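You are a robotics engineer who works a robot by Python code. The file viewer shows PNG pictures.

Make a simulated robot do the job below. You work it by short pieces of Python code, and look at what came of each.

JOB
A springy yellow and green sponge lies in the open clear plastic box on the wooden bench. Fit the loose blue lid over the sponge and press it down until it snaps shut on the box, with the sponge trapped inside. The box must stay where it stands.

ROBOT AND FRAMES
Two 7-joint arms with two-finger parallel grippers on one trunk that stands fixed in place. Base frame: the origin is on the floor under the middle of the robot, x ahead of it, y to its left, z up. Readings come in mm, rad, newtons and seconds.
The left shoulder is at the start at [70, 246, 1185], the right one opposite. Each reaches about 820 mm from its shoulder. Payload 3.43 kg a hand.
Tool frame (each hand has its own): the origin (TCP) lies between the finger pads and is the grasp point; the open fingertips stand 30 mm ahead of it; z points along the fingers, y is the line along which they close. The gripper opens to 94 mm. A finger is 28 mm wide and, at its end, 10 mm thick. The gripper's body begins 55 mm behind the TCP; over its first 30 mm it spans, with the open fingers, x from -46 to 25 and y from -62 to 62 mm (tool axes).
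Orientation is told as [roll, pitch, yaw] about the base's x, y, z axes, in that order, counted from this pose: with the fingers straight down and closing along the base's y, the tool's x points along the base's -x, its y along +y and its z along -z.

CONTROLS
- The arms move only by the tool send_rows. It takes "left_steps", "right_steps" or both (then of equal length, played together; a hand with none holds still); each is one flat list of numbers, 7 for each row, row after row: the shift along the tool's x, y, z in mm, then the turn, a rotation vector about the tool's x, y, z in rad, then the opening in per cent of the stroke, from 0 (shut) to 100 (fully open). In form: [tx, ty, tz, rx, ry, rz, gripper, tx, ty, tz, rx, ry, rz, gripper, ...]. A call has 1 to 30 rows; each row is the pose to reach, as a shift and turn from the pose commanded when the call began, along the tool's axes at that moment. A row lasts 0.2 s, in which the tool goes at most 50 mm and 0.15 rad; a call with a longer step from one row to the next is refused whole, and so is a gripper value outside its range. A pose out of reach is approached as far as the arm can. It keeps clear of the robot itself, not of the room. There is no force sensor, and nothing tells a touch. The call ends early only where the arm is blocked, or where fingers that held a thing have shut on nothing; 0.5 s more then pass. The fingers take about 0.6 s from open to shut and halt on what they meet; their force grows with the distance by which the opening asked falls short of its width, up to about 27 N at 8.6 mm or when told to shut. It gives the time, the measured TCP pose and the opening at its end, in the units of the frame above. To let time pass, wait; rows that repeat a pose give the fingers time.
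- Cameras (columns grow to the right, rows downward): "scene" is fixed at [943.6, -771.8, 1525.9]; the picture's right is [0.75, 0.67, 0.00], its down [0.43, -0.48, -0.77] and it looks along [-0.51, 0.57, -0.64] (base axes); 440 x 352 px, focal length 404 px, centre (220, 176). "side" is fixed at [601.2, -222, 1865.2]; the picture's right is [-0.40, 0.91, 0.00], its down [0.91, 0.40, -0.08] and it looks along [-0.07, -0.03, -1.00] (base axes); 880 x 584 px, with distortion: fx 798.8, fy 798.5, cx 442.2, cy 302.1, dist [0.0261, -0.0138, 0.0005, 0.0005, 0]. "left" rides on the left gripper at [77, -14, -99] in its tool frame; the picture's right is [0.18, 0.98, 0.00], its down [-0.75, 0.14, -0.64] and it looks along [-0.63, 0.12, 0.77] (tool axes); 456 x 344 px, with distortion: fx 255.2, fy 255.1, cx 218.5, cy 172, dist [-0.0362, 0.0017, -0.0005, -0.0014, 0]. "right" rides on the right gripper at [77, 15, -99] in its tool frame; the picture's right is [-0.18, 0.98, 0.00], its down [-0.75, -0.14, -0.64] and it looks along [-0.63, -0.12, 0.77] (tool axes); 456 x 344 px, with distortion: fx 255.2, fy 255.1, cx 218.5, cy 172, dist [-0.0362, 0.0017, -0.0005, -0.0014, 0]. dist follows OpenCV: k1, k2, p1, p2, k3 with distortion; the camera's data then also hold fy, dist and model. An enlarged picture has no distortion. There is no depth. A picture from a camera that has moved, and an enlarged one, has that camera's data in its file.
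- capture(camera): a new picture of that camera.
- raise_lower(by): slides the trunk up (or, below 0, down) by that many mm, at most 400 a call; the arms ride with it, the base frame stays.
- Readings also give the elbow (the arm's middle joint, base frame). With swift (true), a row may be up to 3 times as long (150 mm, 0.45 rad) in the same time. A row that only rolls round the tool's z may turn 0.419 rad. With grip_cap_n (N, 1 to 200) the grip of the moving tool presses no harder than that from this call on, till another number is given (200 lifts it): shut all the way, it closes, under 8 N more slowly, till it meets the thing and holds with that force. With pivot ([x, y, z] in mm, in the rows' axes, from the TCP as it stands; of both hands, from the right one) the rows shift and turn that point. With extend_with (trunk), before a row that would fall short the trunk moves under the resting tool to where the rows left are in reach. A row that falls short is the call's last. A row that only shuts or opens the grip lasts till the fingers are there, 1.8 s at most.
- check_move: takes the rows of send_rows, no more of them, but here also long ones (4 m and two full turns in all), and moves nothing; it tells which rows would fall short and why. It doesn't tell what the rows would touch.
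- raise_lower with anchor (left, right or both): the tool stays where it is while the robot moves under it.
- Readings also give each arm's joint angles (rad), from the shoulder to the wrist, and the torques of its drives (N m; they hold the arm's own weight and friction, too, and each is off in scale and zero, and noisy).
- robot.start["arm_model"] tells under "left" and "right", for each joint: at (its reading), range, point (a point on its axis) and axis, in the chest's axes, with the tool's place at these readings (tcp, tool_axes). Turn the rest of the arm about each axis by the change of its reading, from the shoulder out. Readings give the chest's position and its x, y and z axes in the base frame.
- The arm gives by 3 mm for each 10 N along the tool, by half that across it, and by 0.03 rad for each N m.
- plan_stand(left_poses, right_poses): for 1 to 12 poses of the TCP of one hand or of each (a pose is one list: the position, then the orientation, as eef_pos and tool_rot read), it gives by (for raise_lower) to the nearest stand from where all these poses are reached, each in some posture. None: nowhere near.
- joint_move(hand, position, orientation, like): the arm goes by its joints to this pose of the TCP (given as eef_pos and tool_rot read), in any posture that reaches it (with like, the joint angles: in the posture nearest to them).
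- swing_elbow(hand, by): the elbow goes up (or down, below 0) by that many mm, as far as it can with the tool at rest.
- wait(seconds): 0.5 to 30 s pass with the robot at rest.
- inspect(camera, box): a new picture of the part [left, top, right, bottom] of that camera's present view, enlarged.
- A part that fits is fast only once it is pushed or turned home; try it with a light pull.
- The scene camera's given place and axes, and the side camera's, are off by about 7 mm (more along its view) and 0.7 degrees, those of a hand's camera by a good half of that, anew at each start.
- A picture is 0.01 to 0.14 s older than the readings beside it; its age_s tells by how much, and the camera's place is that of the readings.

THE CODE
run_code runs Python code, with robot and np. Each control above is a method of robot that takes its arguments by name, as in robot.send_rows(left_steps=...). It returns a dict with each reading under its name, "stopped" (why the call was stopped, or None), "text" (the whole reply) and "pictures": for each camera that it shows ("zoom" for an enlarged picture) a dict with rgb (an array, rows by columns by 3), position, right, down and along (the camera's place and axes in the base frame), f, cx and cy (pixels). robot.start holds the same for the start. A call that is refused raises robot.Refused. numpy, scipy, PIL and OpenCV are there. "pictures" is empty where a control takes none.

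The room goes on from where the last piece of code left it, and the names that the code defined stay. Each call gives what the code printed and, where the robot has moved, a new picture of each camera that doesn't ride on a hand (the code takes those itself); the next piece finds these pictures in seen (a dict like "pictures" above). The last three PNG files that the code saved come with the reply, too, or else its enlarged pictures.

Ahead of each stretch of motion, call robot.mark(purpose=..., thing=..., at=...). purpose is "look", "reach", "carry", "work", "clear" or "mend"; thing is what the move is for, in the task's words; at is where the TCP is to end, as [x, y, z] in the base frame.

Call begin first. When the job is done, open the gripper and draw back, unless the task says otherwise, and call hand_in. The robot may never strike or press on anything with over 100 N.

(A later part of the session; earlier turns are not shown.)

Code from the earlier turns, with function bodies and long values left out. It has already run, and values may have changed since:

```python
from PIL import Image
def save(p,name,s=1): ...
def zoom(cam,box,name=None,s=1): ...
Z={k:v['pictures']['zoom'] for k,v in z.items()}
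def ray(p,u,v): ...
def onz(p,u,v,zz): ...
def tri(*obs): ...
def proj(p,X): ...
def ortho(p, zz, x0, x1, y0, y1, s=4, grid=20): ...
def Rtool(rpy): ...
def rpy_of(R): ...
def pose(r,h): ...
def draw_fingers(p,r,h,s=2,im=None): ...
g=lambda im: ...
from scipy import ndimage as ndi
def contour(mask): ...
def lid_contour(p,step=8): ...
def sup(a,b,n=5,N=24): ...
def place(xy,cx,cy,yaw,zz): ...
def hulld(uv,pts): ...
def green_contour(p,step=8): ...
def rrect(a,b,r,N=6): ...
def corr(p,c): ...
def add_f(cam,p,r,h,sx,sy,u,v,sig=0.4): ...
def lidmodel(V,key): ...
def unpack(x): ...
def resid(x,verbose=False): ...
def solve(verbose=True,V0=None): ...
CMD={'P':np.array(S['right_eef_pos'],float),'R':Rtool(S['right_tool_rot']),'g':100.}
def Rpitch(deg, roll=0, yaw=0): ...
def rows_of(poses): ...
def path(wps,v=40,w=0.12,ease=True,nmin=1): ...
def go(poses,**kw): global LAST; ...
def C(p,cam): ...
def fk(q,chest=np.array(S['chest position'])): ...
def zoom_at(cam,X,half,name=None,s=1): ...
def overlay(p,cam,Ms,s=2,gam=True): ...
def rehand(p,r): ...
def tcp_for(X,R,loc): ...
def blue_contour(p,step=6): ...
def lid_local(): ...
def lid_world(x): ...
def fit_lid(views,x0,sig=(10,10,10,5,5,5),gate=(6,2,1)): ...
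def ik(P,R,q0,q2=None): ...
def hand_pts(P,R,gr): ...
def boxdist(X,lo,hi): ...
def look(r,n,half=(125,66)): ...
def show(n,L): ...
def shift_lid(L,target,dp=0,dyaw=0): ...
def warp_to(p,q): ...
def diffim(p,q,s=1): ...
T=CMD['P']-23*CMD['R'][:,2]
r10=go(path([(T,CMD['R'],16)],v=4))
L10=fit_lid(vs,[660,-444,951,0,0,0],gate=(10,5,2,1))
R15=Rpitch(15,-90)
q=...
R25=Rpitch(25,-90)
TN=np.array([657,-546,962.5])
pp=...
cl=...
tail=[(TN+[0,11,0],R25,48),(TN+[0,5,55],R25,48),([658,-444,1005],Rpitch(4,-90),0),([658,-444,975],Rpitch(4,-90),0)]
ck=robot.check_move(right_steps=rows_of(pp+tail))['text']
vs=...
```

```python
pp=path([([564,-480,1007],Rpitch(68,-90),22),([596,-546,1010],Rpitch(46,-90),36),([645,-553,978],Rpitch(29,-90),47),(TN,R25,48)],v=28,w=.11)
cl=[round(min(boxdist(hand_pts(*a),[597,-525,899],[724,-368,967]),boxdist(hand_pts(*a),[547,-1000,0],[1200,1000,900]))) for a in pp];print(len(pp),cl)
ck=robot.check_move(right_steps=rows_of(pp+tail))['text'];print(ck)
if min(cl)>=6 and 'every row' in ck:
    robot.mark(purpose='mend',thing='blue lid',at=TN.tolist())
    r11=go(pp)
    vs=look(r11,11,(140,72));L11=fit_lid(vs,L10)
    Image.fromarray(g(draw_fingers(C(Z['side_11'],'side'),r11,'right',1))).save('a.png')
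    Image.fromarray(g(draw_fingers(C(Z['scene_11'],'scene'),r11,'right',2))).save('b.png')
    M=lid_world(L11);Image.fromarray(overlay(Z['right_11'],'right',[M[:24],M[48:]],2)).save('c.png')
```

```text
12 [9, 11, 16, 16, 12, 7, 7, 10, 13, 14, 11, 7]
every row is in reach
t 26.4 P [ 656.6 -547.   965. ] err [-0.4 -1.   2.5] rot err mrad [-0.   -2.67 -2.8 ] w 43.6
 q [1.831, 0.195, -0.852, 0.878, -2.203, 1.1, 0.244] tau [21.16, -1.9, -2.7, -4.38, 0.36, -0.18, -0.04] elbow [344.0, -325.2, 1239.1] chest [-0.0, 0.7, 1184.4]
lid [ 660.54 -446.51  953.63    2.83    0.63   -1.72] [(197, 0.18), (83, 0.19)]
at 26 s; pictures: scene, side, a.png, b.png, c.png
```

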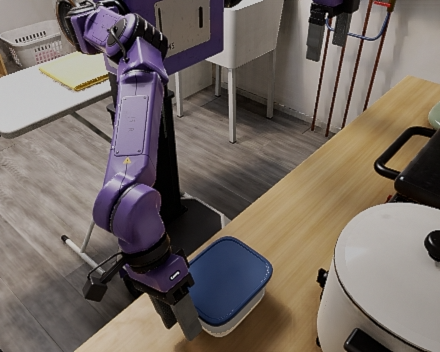

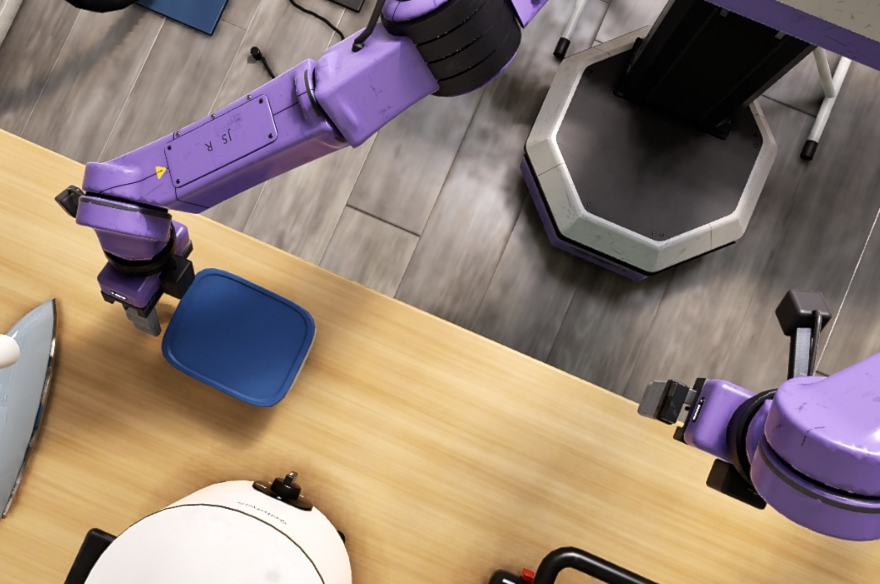

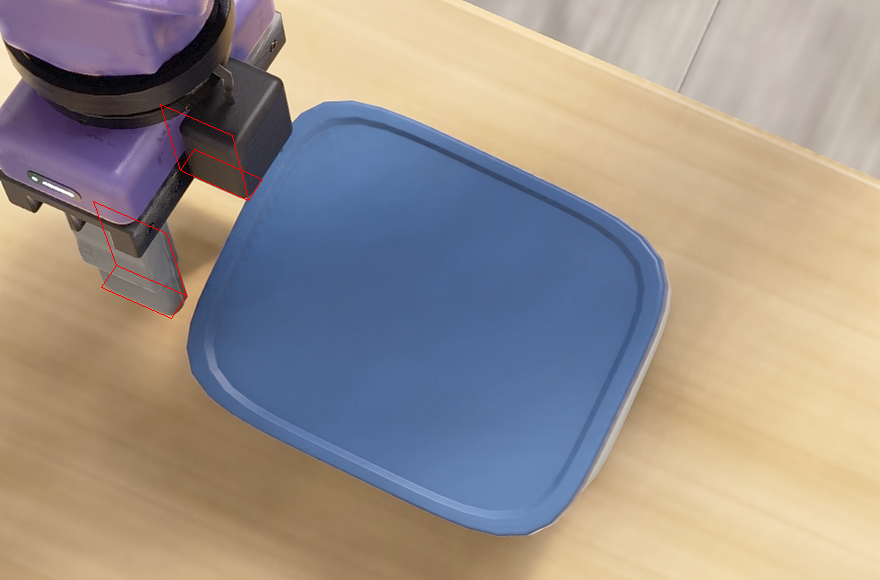

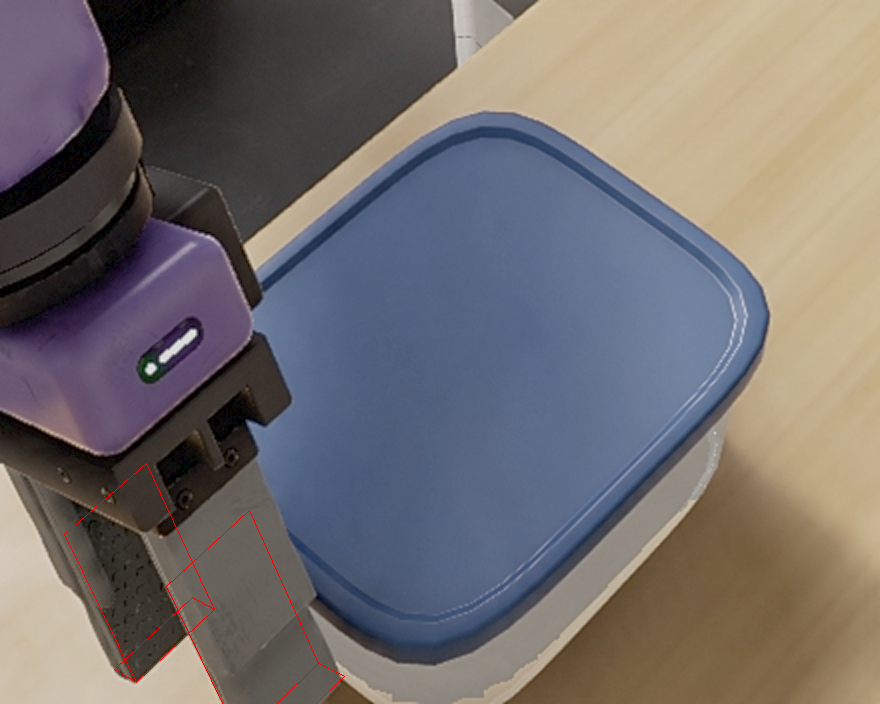

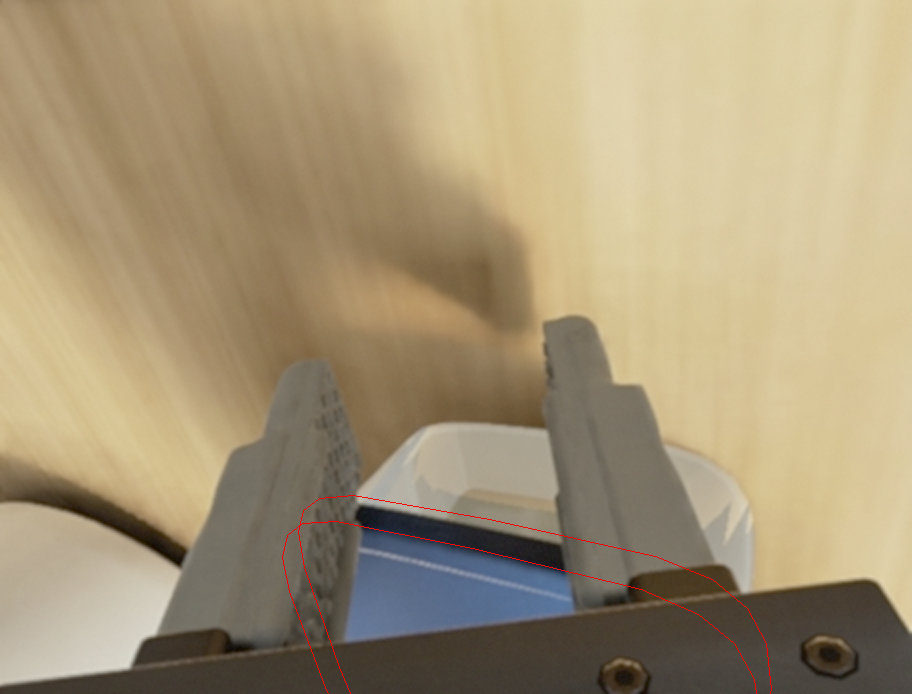

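```python
T=CMD['P']+[0,11.8,-1]
robot.mark(purpose='mend',thing='blue lid',at=T.tolist())
r12=go([(T+[0,-d,0],R25,48) for d in(8,5,3.5,2.3,1.1,0)])
vs=look(r12,12,(140,72));L12=fit_lid(vs,[660,-444.3,952,0,0,0],gate=(8,4,2,1))
Image.fromarray(diffim(Z['side_11'],Z['side_12'])).save('a.png')
Image.fromarray(diffim(Z['scene_11'],Z['scene_12'],2)).save('b.png')
Image.fromarray(zoom('right',[150,110,350,230])['rgb']).resize((912,694),Image.BICUBIC).save('c.png')
```

```text
t 28.0 P [ 656.4 -535.2  961.8] err [-0.6 -1.   0.3] rot err mrad [-0.   -2.67 -2.8 ] w 43.6
 q [1.847, 0.161, -0.845, 0.93, -2.183, 1.075, 0.241] tau [20.69, -1.89, -2.74, -4.99, 0.38, -0.17, -0.05] elbow [347.8, -315.5, 1240.9] chest [0.2, 0.7, 1184.4]
lid [ 660.38 -441.84  951.19    0.27   -0.14   -0.78] [(193, 0.17), (82, 0.16)]
at 28 s; pictures: scene, side, a.png, b.png, c.png
```

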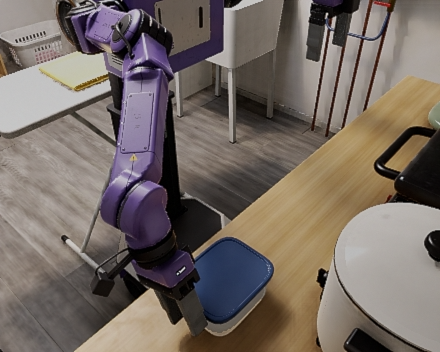

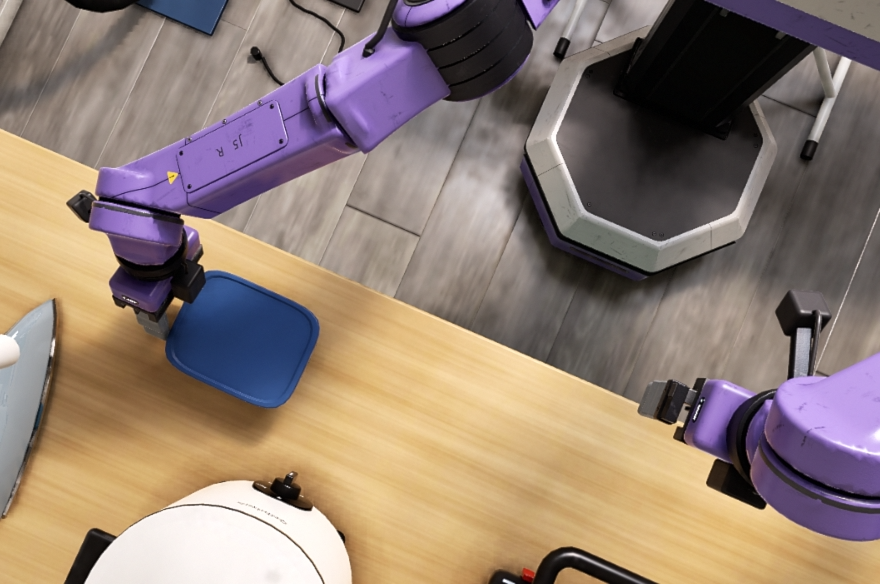

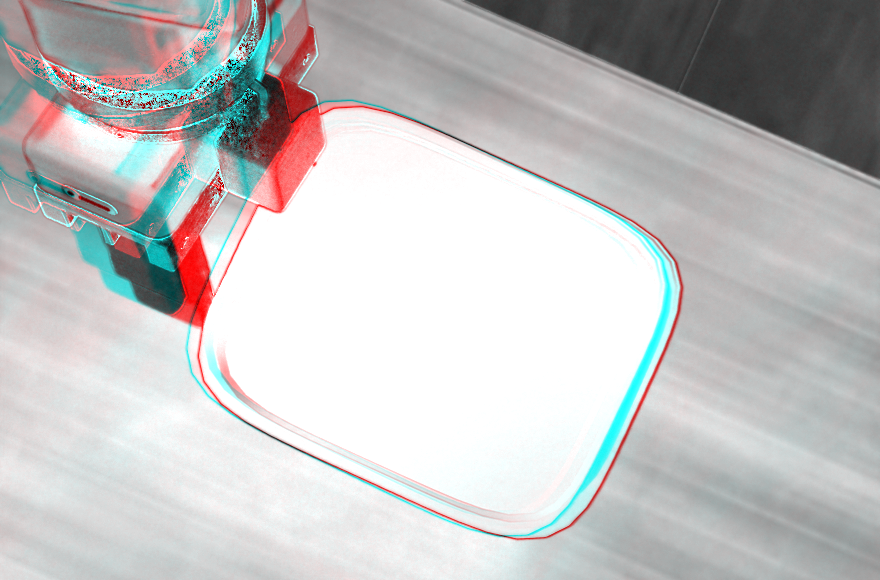

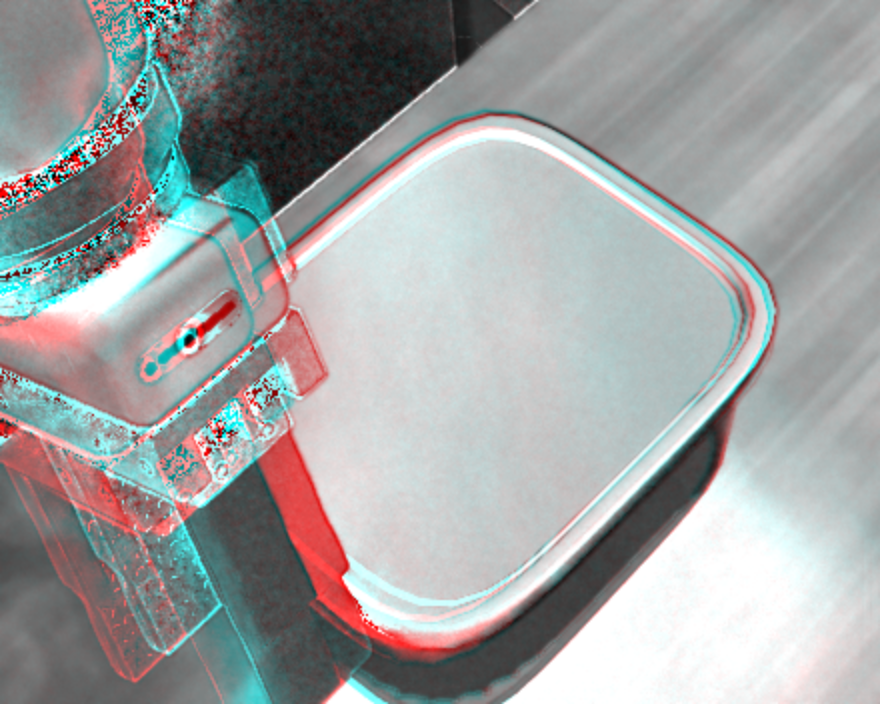

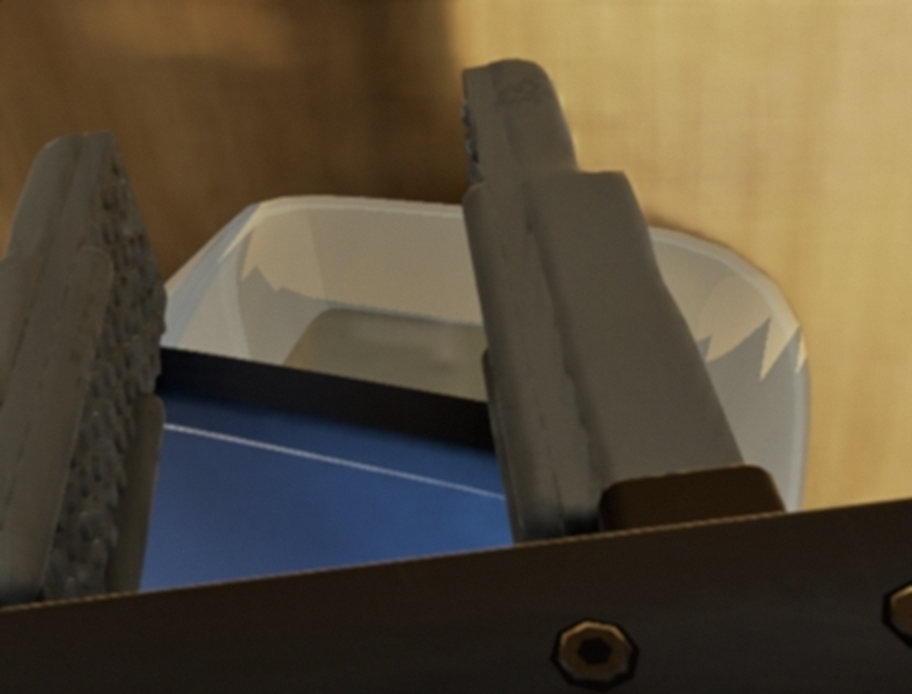

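```python
R4=Rpitch(4,-90);TP=np.array([661.5,-442,997])
pp=path([([656,-541,990],Rpitch(22,-90),35),([656,-528,1014],Rpitch(16,-90),15),([660,-462,1014],Rpitch(6,-90),0),(TP,R4,0)],v=22,w=.1)
cl=[round(boxdist(hand_pts(*a),[597,-520,899],[724,-364,963])) for a in pp];print(len(pp),cl)
ck=robot.check_move(right_steps=rows_of(pp+[(TP+[0,0,-25],R4,0)]))['text'];print(ck)
if 'every row' in ck:
    robot.mark(purpose='reach',thing='blue lid',at=TP.tolist())
    r13=go(pp)
    vs=look(r13,13,(140,72));L13=fit_lid(vs,L12)
    save(Z['scene_13'],'a.png',2);save(robot.capture(camera='right')['pictures']['right'],'b.png',2)
```

```text
9 [4, 7, 8, 18, 19, 20, 20, 10, 3]
every row is in reach
t 30.4 P [ 661.  -443.5  999.8] err [-0.5 -1.5  2.8] rot err mrad [ 1.   -2.19 -1.8 ] w 0.1
 q [1.74, 0.014, -1.108, 0.658, -2.498, 1.646, 0.473] tau [21.78, 0.13, -2.57, -2.97, -0.03, 0.14, 0.08] elbow [356.0, -279.8, 1221.2] chest [-0.0, 0.8, 1184.6]
lid [ 660.49 -441.7   951.57    0.07    0.23   -0.68] [(104, 0.16), (86, 0.12)]
at 30 s; pictures: scene, side, a.png, b.png
```

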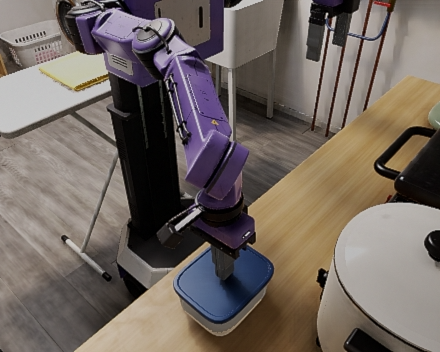

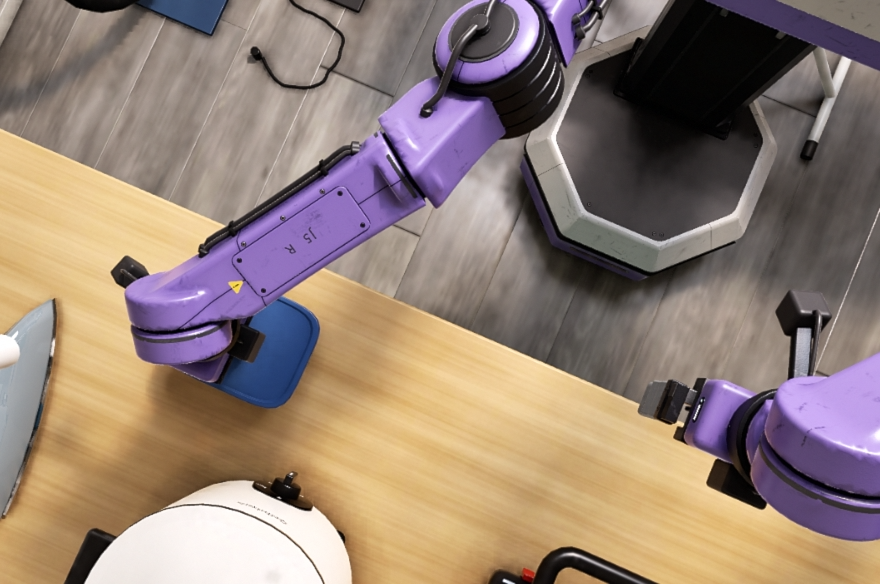

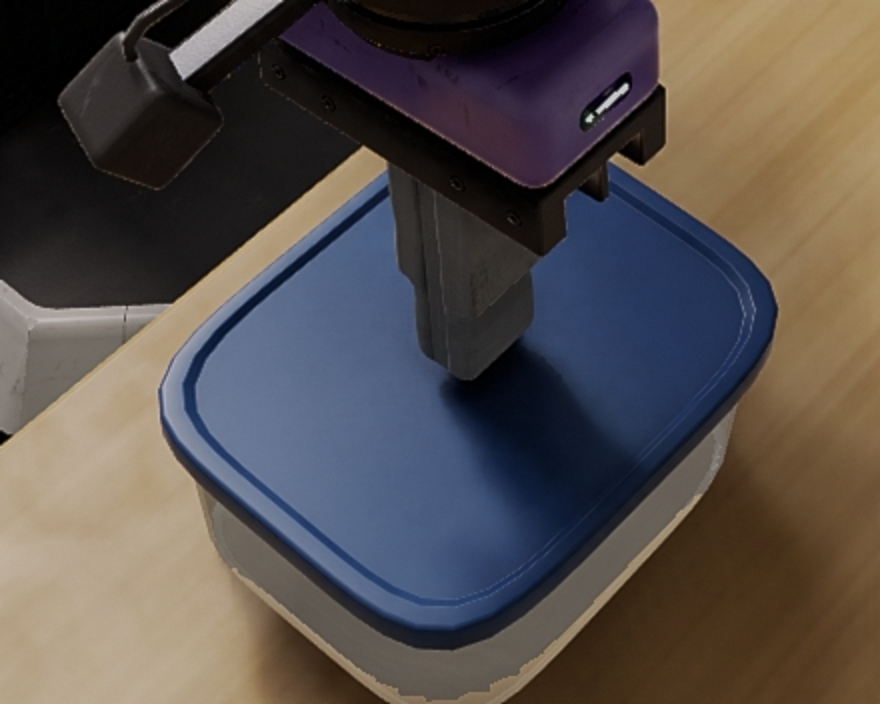

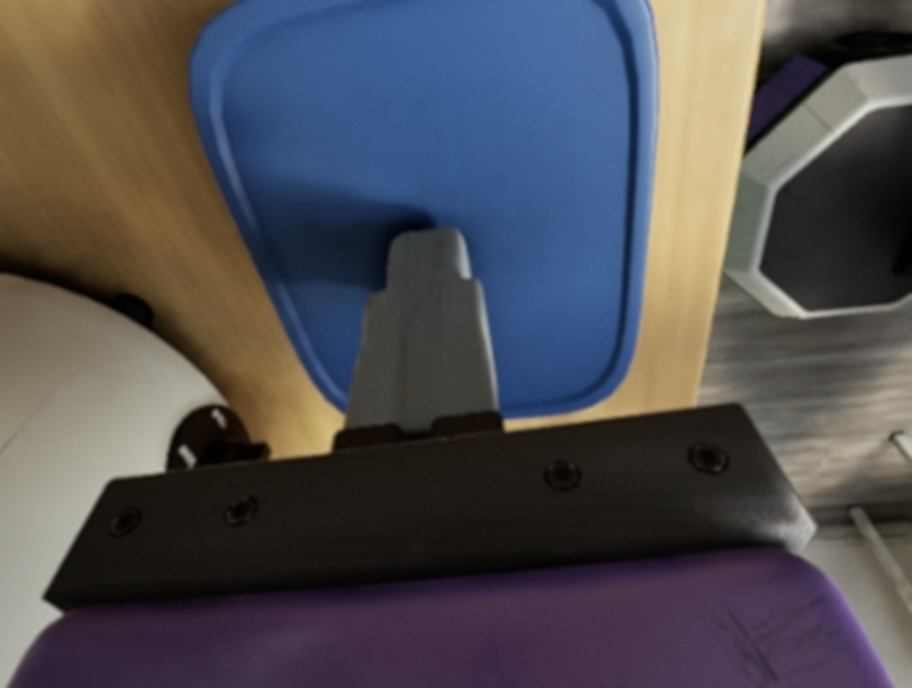

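```python
def force(r,ref):
    J=fk(np.array(r['right_joint angles']))[2][:3]
    dt=np.array(r['right_joint torques'])-np.array(ref['right_joint torques'])
    print('dtau',dt,'Fz only',J[2]@dt/(J[2]@J[2]),'F',np.linalg.lstsq(J.T,dt,rcond=None)[0])
T=np.array([661.5,-441.5,981])
robot.mark(purpose='work',thing='blue lid',at=[661.5,-441.5,989])
r14=go([(T+[0,0,d],R4,0) for d in(12,9,7,5,3,1.5,0)])
force(r14,r13)
vs=look(r14,14,(140,72));L14=fit_lid(vs,L13)
Image.fromarray(diffim(Z['scene_13'],Z['scene_14'],2)).save('a.png');save(Z['scene_14'],'b.png',2)
```

```text
t 32.1 P [ 661.9 -441.5  991.5] err [ 0.4  0.  10.5] rot err mrad [-6.   -8.18 -0.77] w 0.1
 q [1.724, 0.014, -1.107, 0.651, -2.484, 1.621, 0.485] tau [10.73, -0.41, -0.15, -0.78, 0.24, 0.71, -0.02] elbow [358.8, -276.9, 1218.2] chest [-2.7, 0.3, 1185.1]
dtau [-11.05  -0.54   2.42   2.19   0.27   0.57  -0.1 ] Fz only -17.786904892818306 F [  0.64   1.05 -18.03]
lid [ 660.22 -441.48  951.2    -0.07    0.15   -0.66] [(115, 0.15), (85, 0.14)]
at 32 s; pictures: scene, side, a.png, b.png
```

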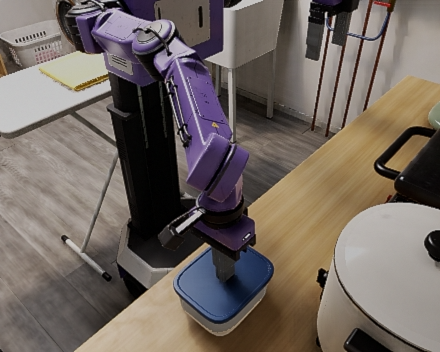

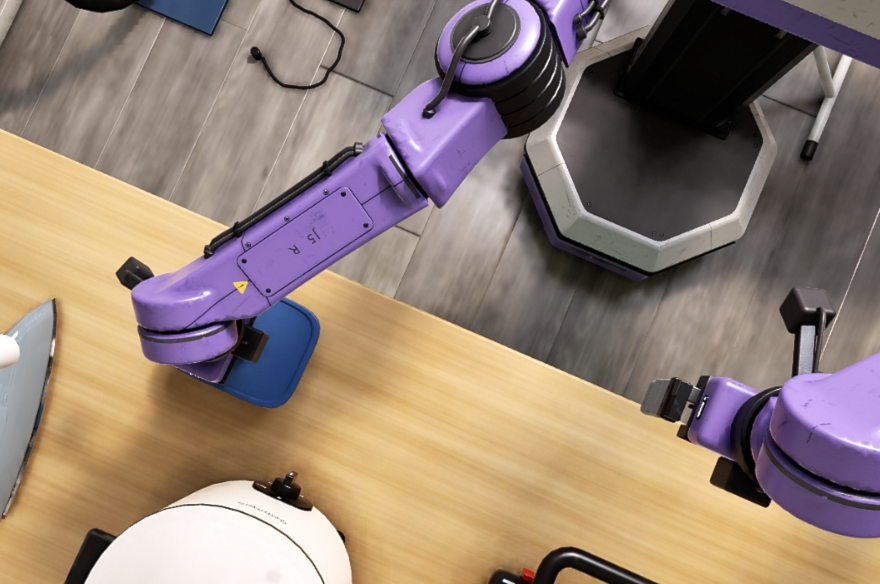

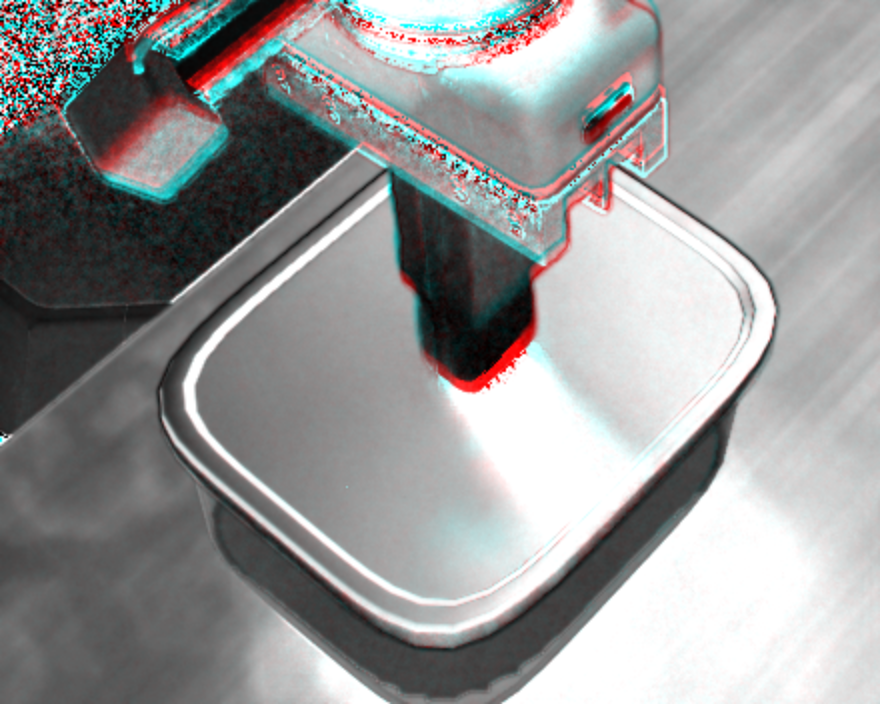

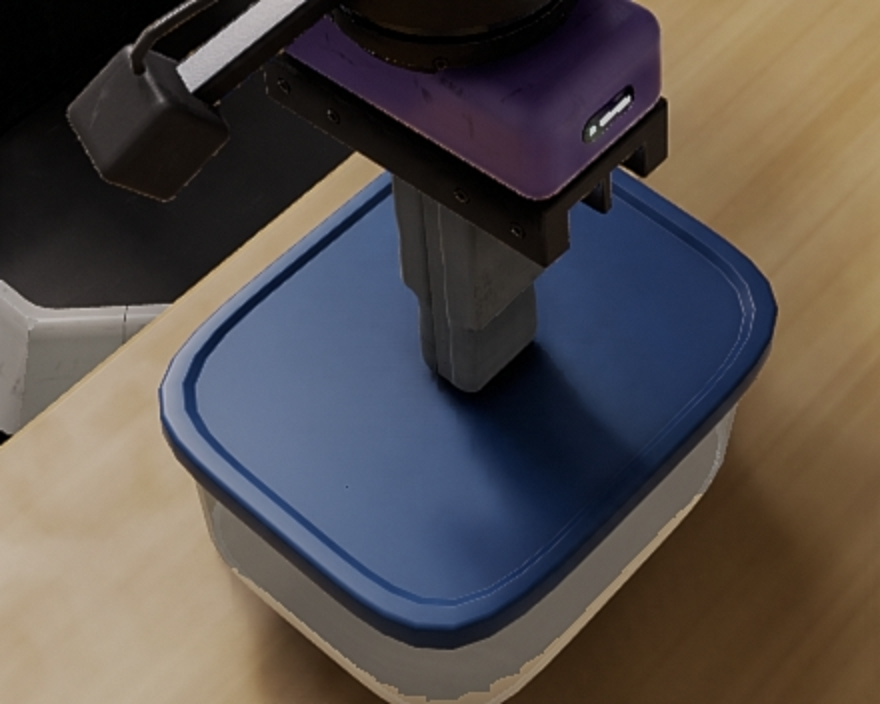

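```python
T=np.array([661.5,-441.5,971])
robot.mark(purpose='work',thing='blue lid',at=[661.5,-441.5,989])
r15=go([(T+[0,0,d],R4,0) for d in(8,6,4,2,0)])
force(r15,r13)
vs=look(r15,15,(140,72));L15=fit_lid(vs,L13)
Image.fromarray(diffim(Z['scene_14'],Z['scene_15'],2)).save('a.png');Image.fromarray(diffim(Z['side_13'],Z['side_15'])).save('b.png')
```

```text
t 33.3 P [ 660.5 -441.8  989.7] err [-1.  -0.3 18.7] rot err mrad [-11.   -17.19   0.3 ] w 0.1
 q [1.721, 0.012, -1.105, 0.658, -2.471, 1.604, 0.485] tau [-0.3, -1.14, 2.42, 1.45, 0.08, 1.42, 0.06] elbow [358.0, -277.2, 1215.1] chest [-4.8, 2.4, 1184.7]
dtau [-22.08  -1.27   4.99   4.42   0.11   1.28  -0.02] Fz only -35.54802836444839 F [ -0.09   2.74 -35.52]
lid [ 659.89 -441.48  950.08   -0.09    0.11   -0.64] [(118, 0.15), (83, 0.13)]
at 33 s; pictures: scene, side, a.png, b.png
```

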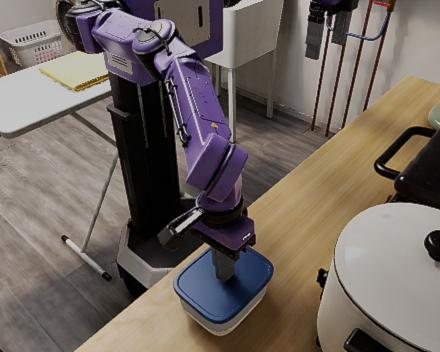

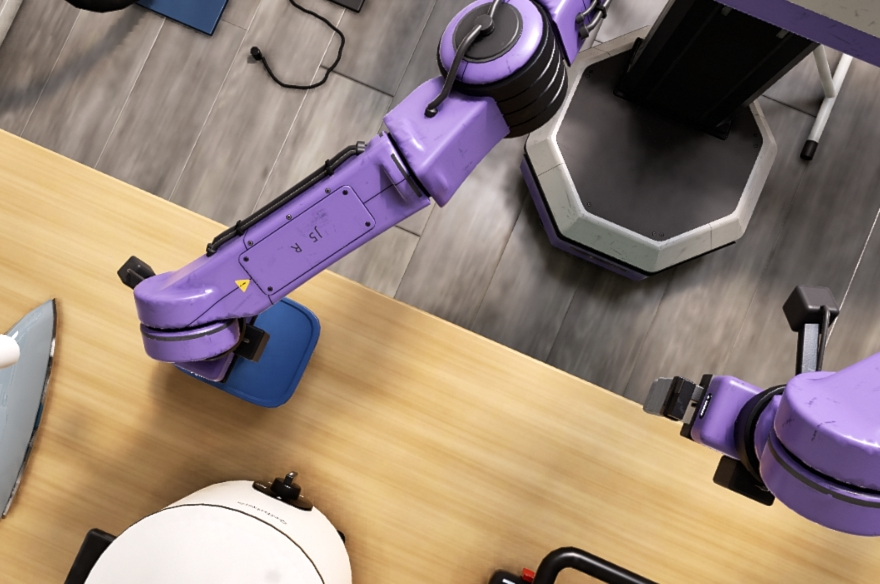

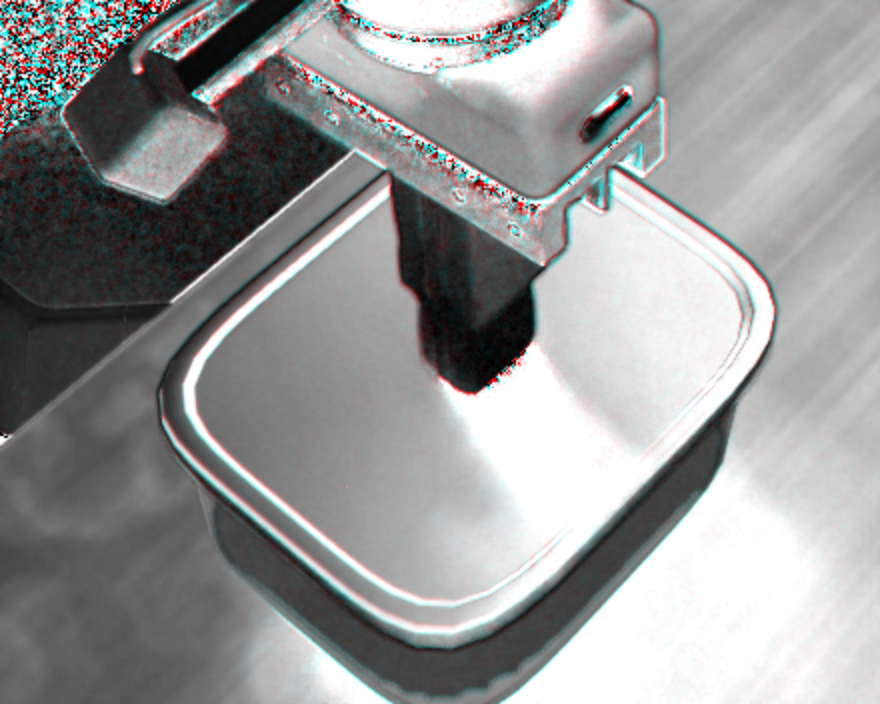

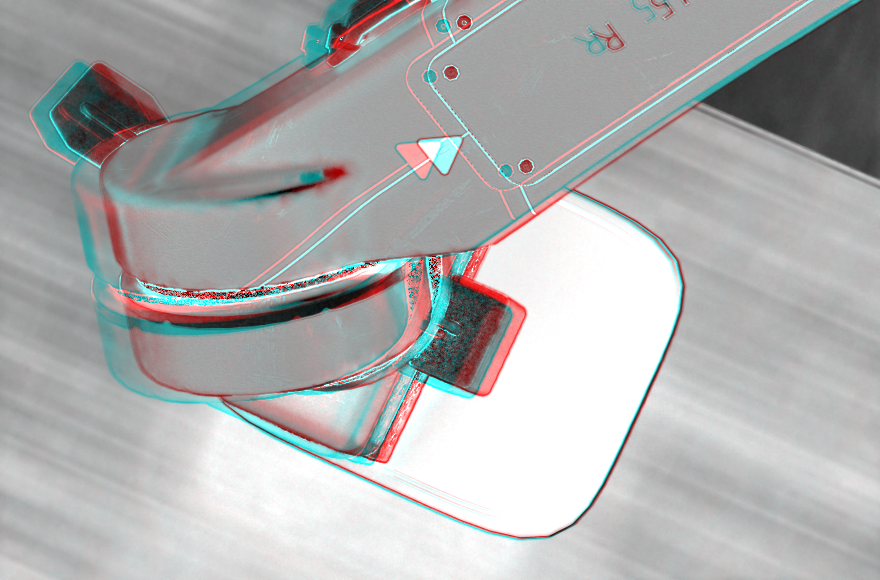

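```python
def edge_pos(p,u,v,d,w=6,L=7,ch='sat'):
    im=p['rgb'].astype(np.float32);f=(im[...,0]-im[...,2])/(im.sum(2)+20)
    d=np.array(d,float);d/=np.linalg.norm(d);t=np.array([-d[1],d[0]]);ts=np.arange(-L,L+.01,.1)
    pr=np.mean([ndi.map_coordinates(f,[v+ts*d[1]+k*t[1],u+ts*d[0]+k*t[0]],order=1) for k in range(-w,w+1)],0)
    gr=abs(ndi.gaussian_filter1d(pr,8,order=1));return round(float(ts[np.argmax(gr)]),1)
pts={'lid near edge':(140,130,(0.62,0.78)),'lid +y edge':(350,108,(-0.55,0.83)),'box bottom -y':(150,313,(-0.63,0.77)),'box bottom far':(310,293,(0.7,0.71)),'lid skirt -y':(140,278,(-0.63,0.77)),'lid skirt far':(320,254,(0.68,0.73))}
for k,(u,v,d) in pts.items(): print(k,[edge_pos(Z[f'scene_{n}'],u,v,d) for n in(13,14,15)])
q=C(Z['scene_15'],'scene');print('px per mm z',proj(q,[660,-444,949.])-proj(q,[660,-444,950.]),'x',proj(q,[661,-444,950.])-proj(q,[660,-444,950.]),'y',proj(q,[660,-443,950.])-proj(q,[660,-444,950.]))
print(r15['chest axes'],r15['left_eef_pos'])
Image.fromarray(g(np.hstack([Z[f'scene_{n}']['rgb'][230:352,100:330] for n in(13,14,15)]))).resize((2070,366),Image.BICUBIC).save('a.png')
```

```text
lid near edge [4.6, 4.6, 5.2]
lid +y edge [2.6, 2.6, 3.8]
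box bottom -y [2.2, 2.1, 1.4]
box bottom far [0.1, 0.1, -0.5]
lid skirt -y [-5.7, -5.8, -5.3]
lid skirt far [-3.3, -3.7, -3.5]
px per mm z [[-0.   1.1]] x [[1.35 0.99]] y [[ 1.19 -1.11]]
[[1.0, 0.0, 0.0037], [0.0, 1.0, -0.0021], [-0.0037, 0.0021, 1.0]] [551.7, 0.0, 1216.8]
at 33 s; pictures: none, as the robot has not moved
```

```python
T=np.array([661.8,-441.5,965])
robot.mark(purpose='work',thing='blue lid',at=[661.5,-441.5,989])
r16=go([(T+[0,0,d],R4,0) for d in(4,2,0)])
force(r16,r13)
vs=look(r16,16,(140,72));L16=fit_lid(vs,L15)
for k,(u,v,d) in pts.items(): print(k,[edge_pos(Z[f'scene_{n}'],u,v,d) for n in(13,14,15,16)])
save(Z['scene_16'],'a.png',2)
```

```text
t 34.1 P [ 660.2 -441.6  989.5] err [-1.6 -0.1 24.5] rot err mrad [ -8.99 -21.19   1.3 ] w 0.1
 q [1.714, 0.019, -1.105, 0.648, -2.466, 1.6, 0.49] tau [-7.29, -0.5, 3.34, 2.64, -0.02, 1.46, 0.0] elbow [358.1, -273.9, 1216.6] chest [-5.2, 1.8, 1184.3]
dtau [-29.07  -0.63   5.91   5.61   0.01   1.32  -0.08] Fz only -46.547048296846576 F [  2.65   1.   -47.58]
lid [ 659.74 -441.26  950.01   -0.05    0.16   -0.61] [(120, 0.15), (85, 0.12)]
lid near edge [4.6, 4.6, 5.2, 5.0]
lid +y edge [2.6, 2.6, 3.8, 3.6]
box bottom -y [2.2, 2.1, 1.4, 1.1]
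box bottom far [0.1, 0.1, -0.5, -0.7]
lid skirt -y [-5.7, -5.8, -5.3, -5.6]
lid skirt far [-3.3, -3.7, -3.5, -3.7]
at 34 s; pictures: scene, side, a.png
```

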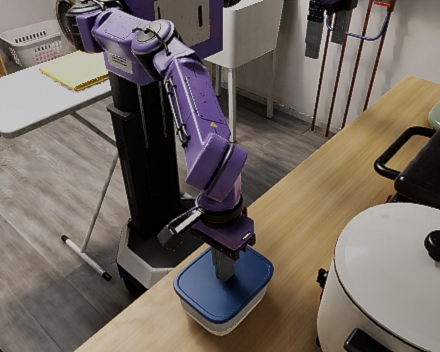

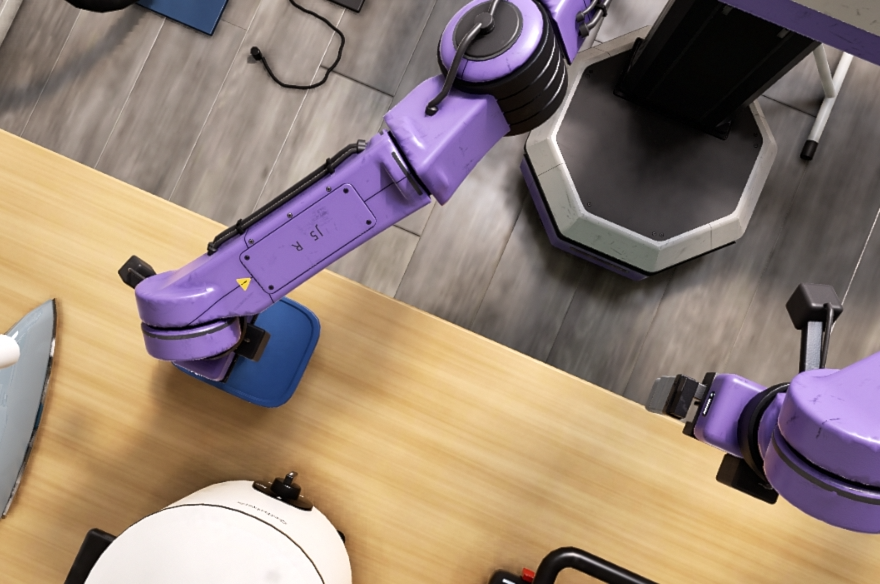

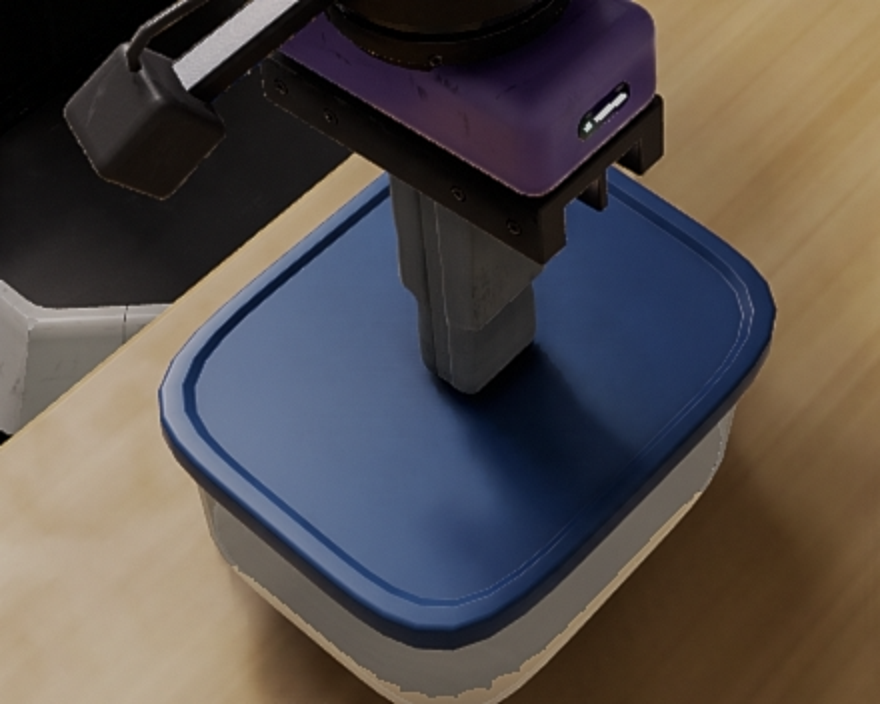

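```python
R75=Rpitch(75,-90,-0.6)
gp=26;tiploc=np.array([0,gp*.47,30])
TQ=tcp_for([590,-441,948.5],R75,tiploc);print(TQ)
pp=[(np.array([661.6,-441.6,z_]),R4,0) for z_ in(972,983,997)]
sv=dict(CMD);CMD['P']=pp[-1][0]
pp+=path([([645,-441,1018],Rpitch(14,-90),5),([572,-441,1010],Rpitch(52,-90),20),([552,-441,975],Rpitch(71,-90,-.5),gp),(TQ,R75,gp)],v=30,w=.115)
CMD.update(sv)
cl=[(round(boxdist(hand_pts(*a),[597,-520,899],[724,-364,962])),round(boxdist(hand_pts(*a),[547,-1000,0],[1200,1000,900]))) for a in pp];print(len(pp),cl)
ck=robot.check_move(right_steps=rows_of(pp+[(TQ+[10,0,8],R75,gp)]))['text'];print(ck)
if 'every row' in ck and min(min(c) for c in cl[3:])>=3:
    robot.mark(purpose='reach',thing='blue lid',at=TQ.tolist())
    r17=go(pp)
    vs=look(r17,17,(140,72));L17=fit_lid(vs,L16)
    for k,(u,v,d) in pts.items(): print(k,[edge_pos(Z[f'scene_{n}'],u,v,d) for n in(13,14,15,16,17)])
    Image.fromarray(g(draw_fingers(C(zoom_at('side',[595,-441,955],73),'side'),r17,'right',1))).save('a.png')
    Image.fromarray(g(draw_fingers(C(Z['scene_17'],'scene'),r17,'right',2))).save('b.png')
    M=lid_world(L17);Image.fromarray(overlay(Z['right_17'],'right',[M[:24],M[48:]],2)).save('c.png')
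```

```text
[ 564.19 -440.73  968.07]
16 [(0, 41), (0, 52), (4, 66), (10, 72), (21, 83), (23, 85), (22, 84), (21, 83), (19, 81), (18, 79), (19, 77), (20, 74), (20, 63), (21, 49), (16, 42), (7, 39)]
every row is in reach
t 37.8 P [ 564.3 -440.5  968.6] err [0.11 0.23 0.53] rot err mrad [ 4.   -0.05 -3.32] w 25.2
 q [2.07, 0.007, -0.576, 1.948, -0.846, 1.539, -1.471] tau [15.76, -1.26, -2.26, -2.69, 0.59, 1.13, -0.09] elbow [337.4, -263.2, 1303.5] chest [0.4, -0.3, 1184.7]
lid [ 659.94 -441.29  950.05    0.22   -0.01   -0.6 ] [(210, 0.2), (96, 0.15)]
lid near edge [4.6, 4.6, 5.2, 5.0, -2.6]
lid +y edge [2.6, 2.6, 3.8, 3.6, 3.2]
box bottom -y [2.2, 2.1, 1.4, 1.1, 1.2]
box bottom far [0.1, 0.1, -0.5, -0.7, -0.7]
lid skirt -y [-5.7, -5.8, -5.3, -5.6, -5.4]
lid skirt far [-3.3, -3.7, -3.5, -3.7, -3.5]
at 38 s; pictures: scene, side, a.png, b.png, c.png
```

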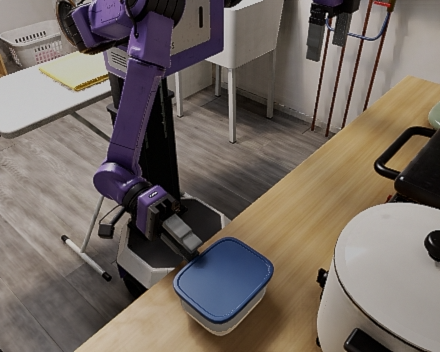

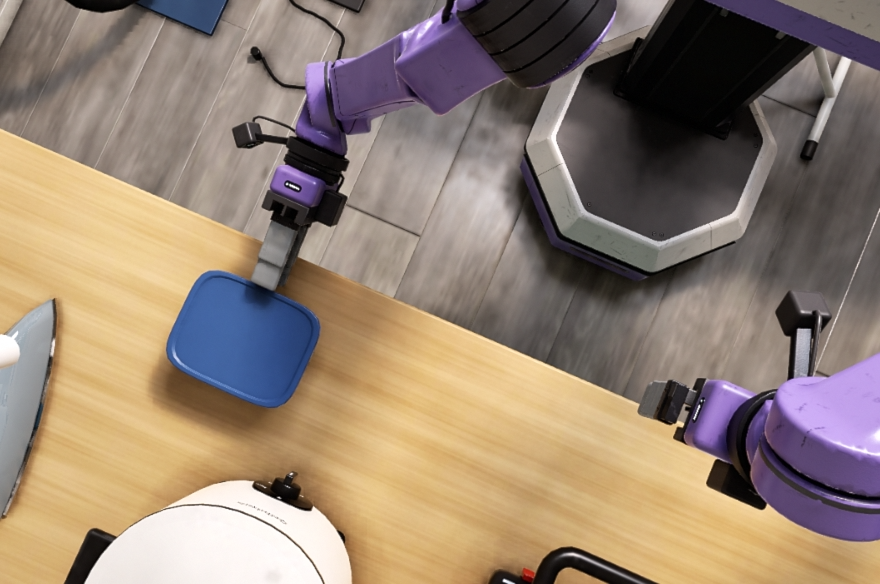

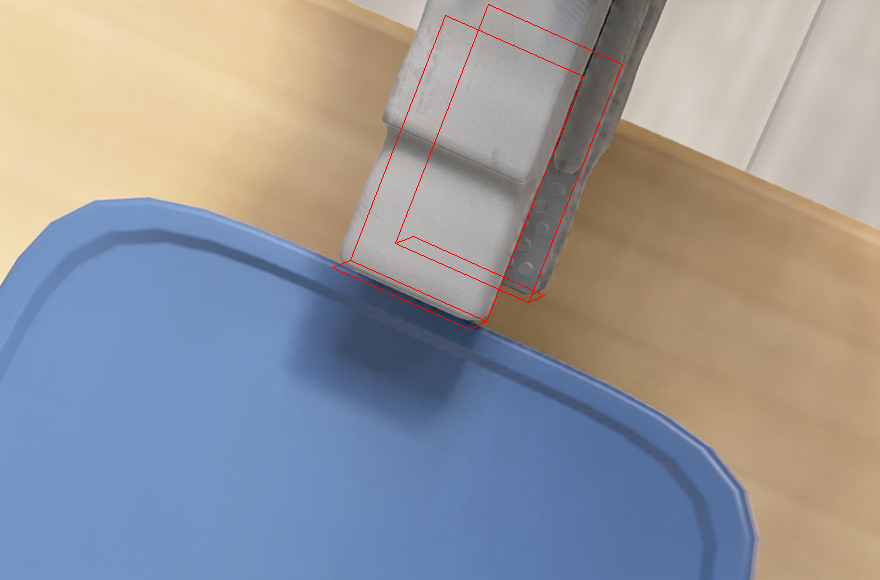

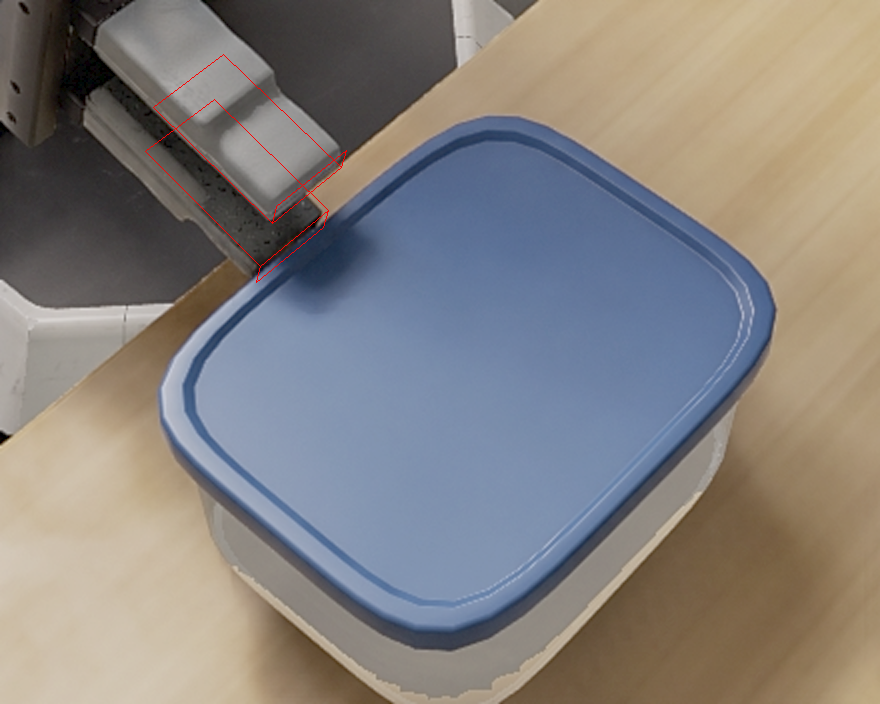

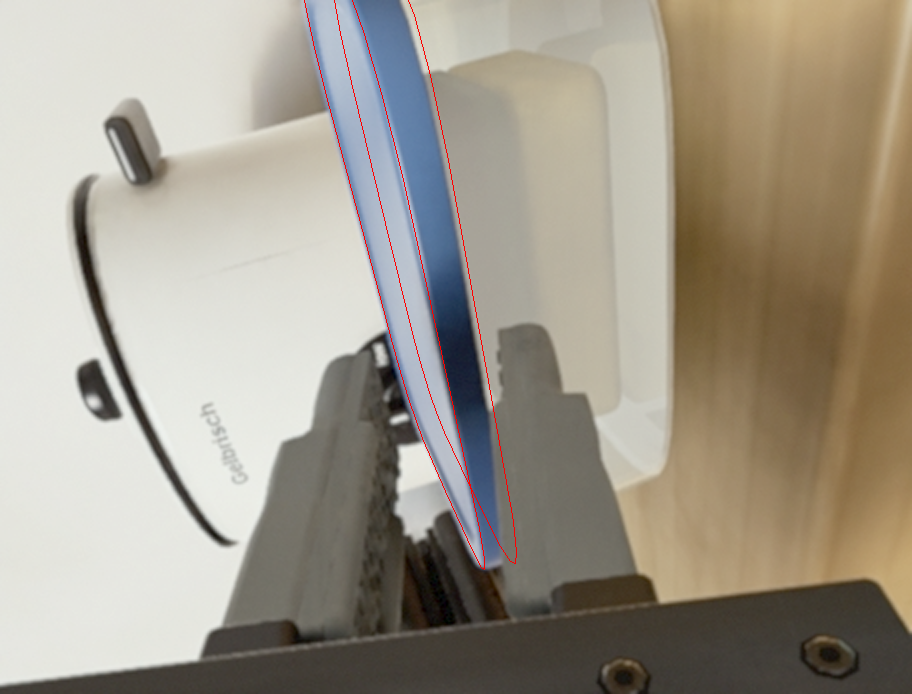

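```python
A=CMD['P'].copy();B=A+[10.8,0,-0.8];Cc=B+[1.2,0,6.3]
robot.mark(purpose='work',thing='blue lid',at=Cc.tolist())
r18=go([(A+[5,0,-.8],R75,gp),(A+[9,0,-.8],R75,gp),(B,R75,gp),(B+[0,0,2.3],R75,gp),(B+[.5,0,4.3],R75,gp),(Cc,R75,gp)])
vs=look(r18,18,(140,72));L18=fit_lid(vs,L17+[0,0,1.5,0,1.5,0])
for k,(u,v,d) in pts.items(): print(k,[edge_pos(Z[f'scene_{n}'],u,v,d) for n in(17,18)])
Image.fromarray(diffim(Z['scene_17'],Z['scene_18'],2)).save('a.png')
Image.fromarray(diffim(Z['right_17'],Z['right_18'],2)).save('b.png')
BOT=place(sup(53.5,68.5),659.9,-441.3,-0.01,900)
Image.fromarray(np.hstack([overlay(Z[f'right_{n}'],'right',[BOT,lid_world(L17)[:24]],2,False) for n in(17,18)])).save('c.png')
```

```text
t 39.6 P [ 576.3 -441.5  974.4] err [ 0.11 -0.77  0.83] rot err mrad [ 4.   -0.05 -3.32] w 25.3
 q [2.079, 0.003, -0.572, 1.918, -0.831, 1.492, -1.44] tau [16.39, -1.83, -2.9, -2.89, 0.54, 1.04, 0.0] elbow [336.2, -263.1, 1302.4] chest [0.4, -0.5, 1184.7]
lid [ 661.4  -441.15  951.5     0.17    1.71   -0.81] [(196, 0.18), (100, 0.16)]
lid near edge [-2.6, -3.7]
lid +y edge [3.2, 2.2]
box bottom -y [1.2, -0.1]
box bottom far [-0.7, -0.5]
lid skirt -y [-5.4, -5.8]
lid skirt far [-3.5, -4.2]
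at 40 s; pictures: scene, side, a.png, b.png, c.png
```

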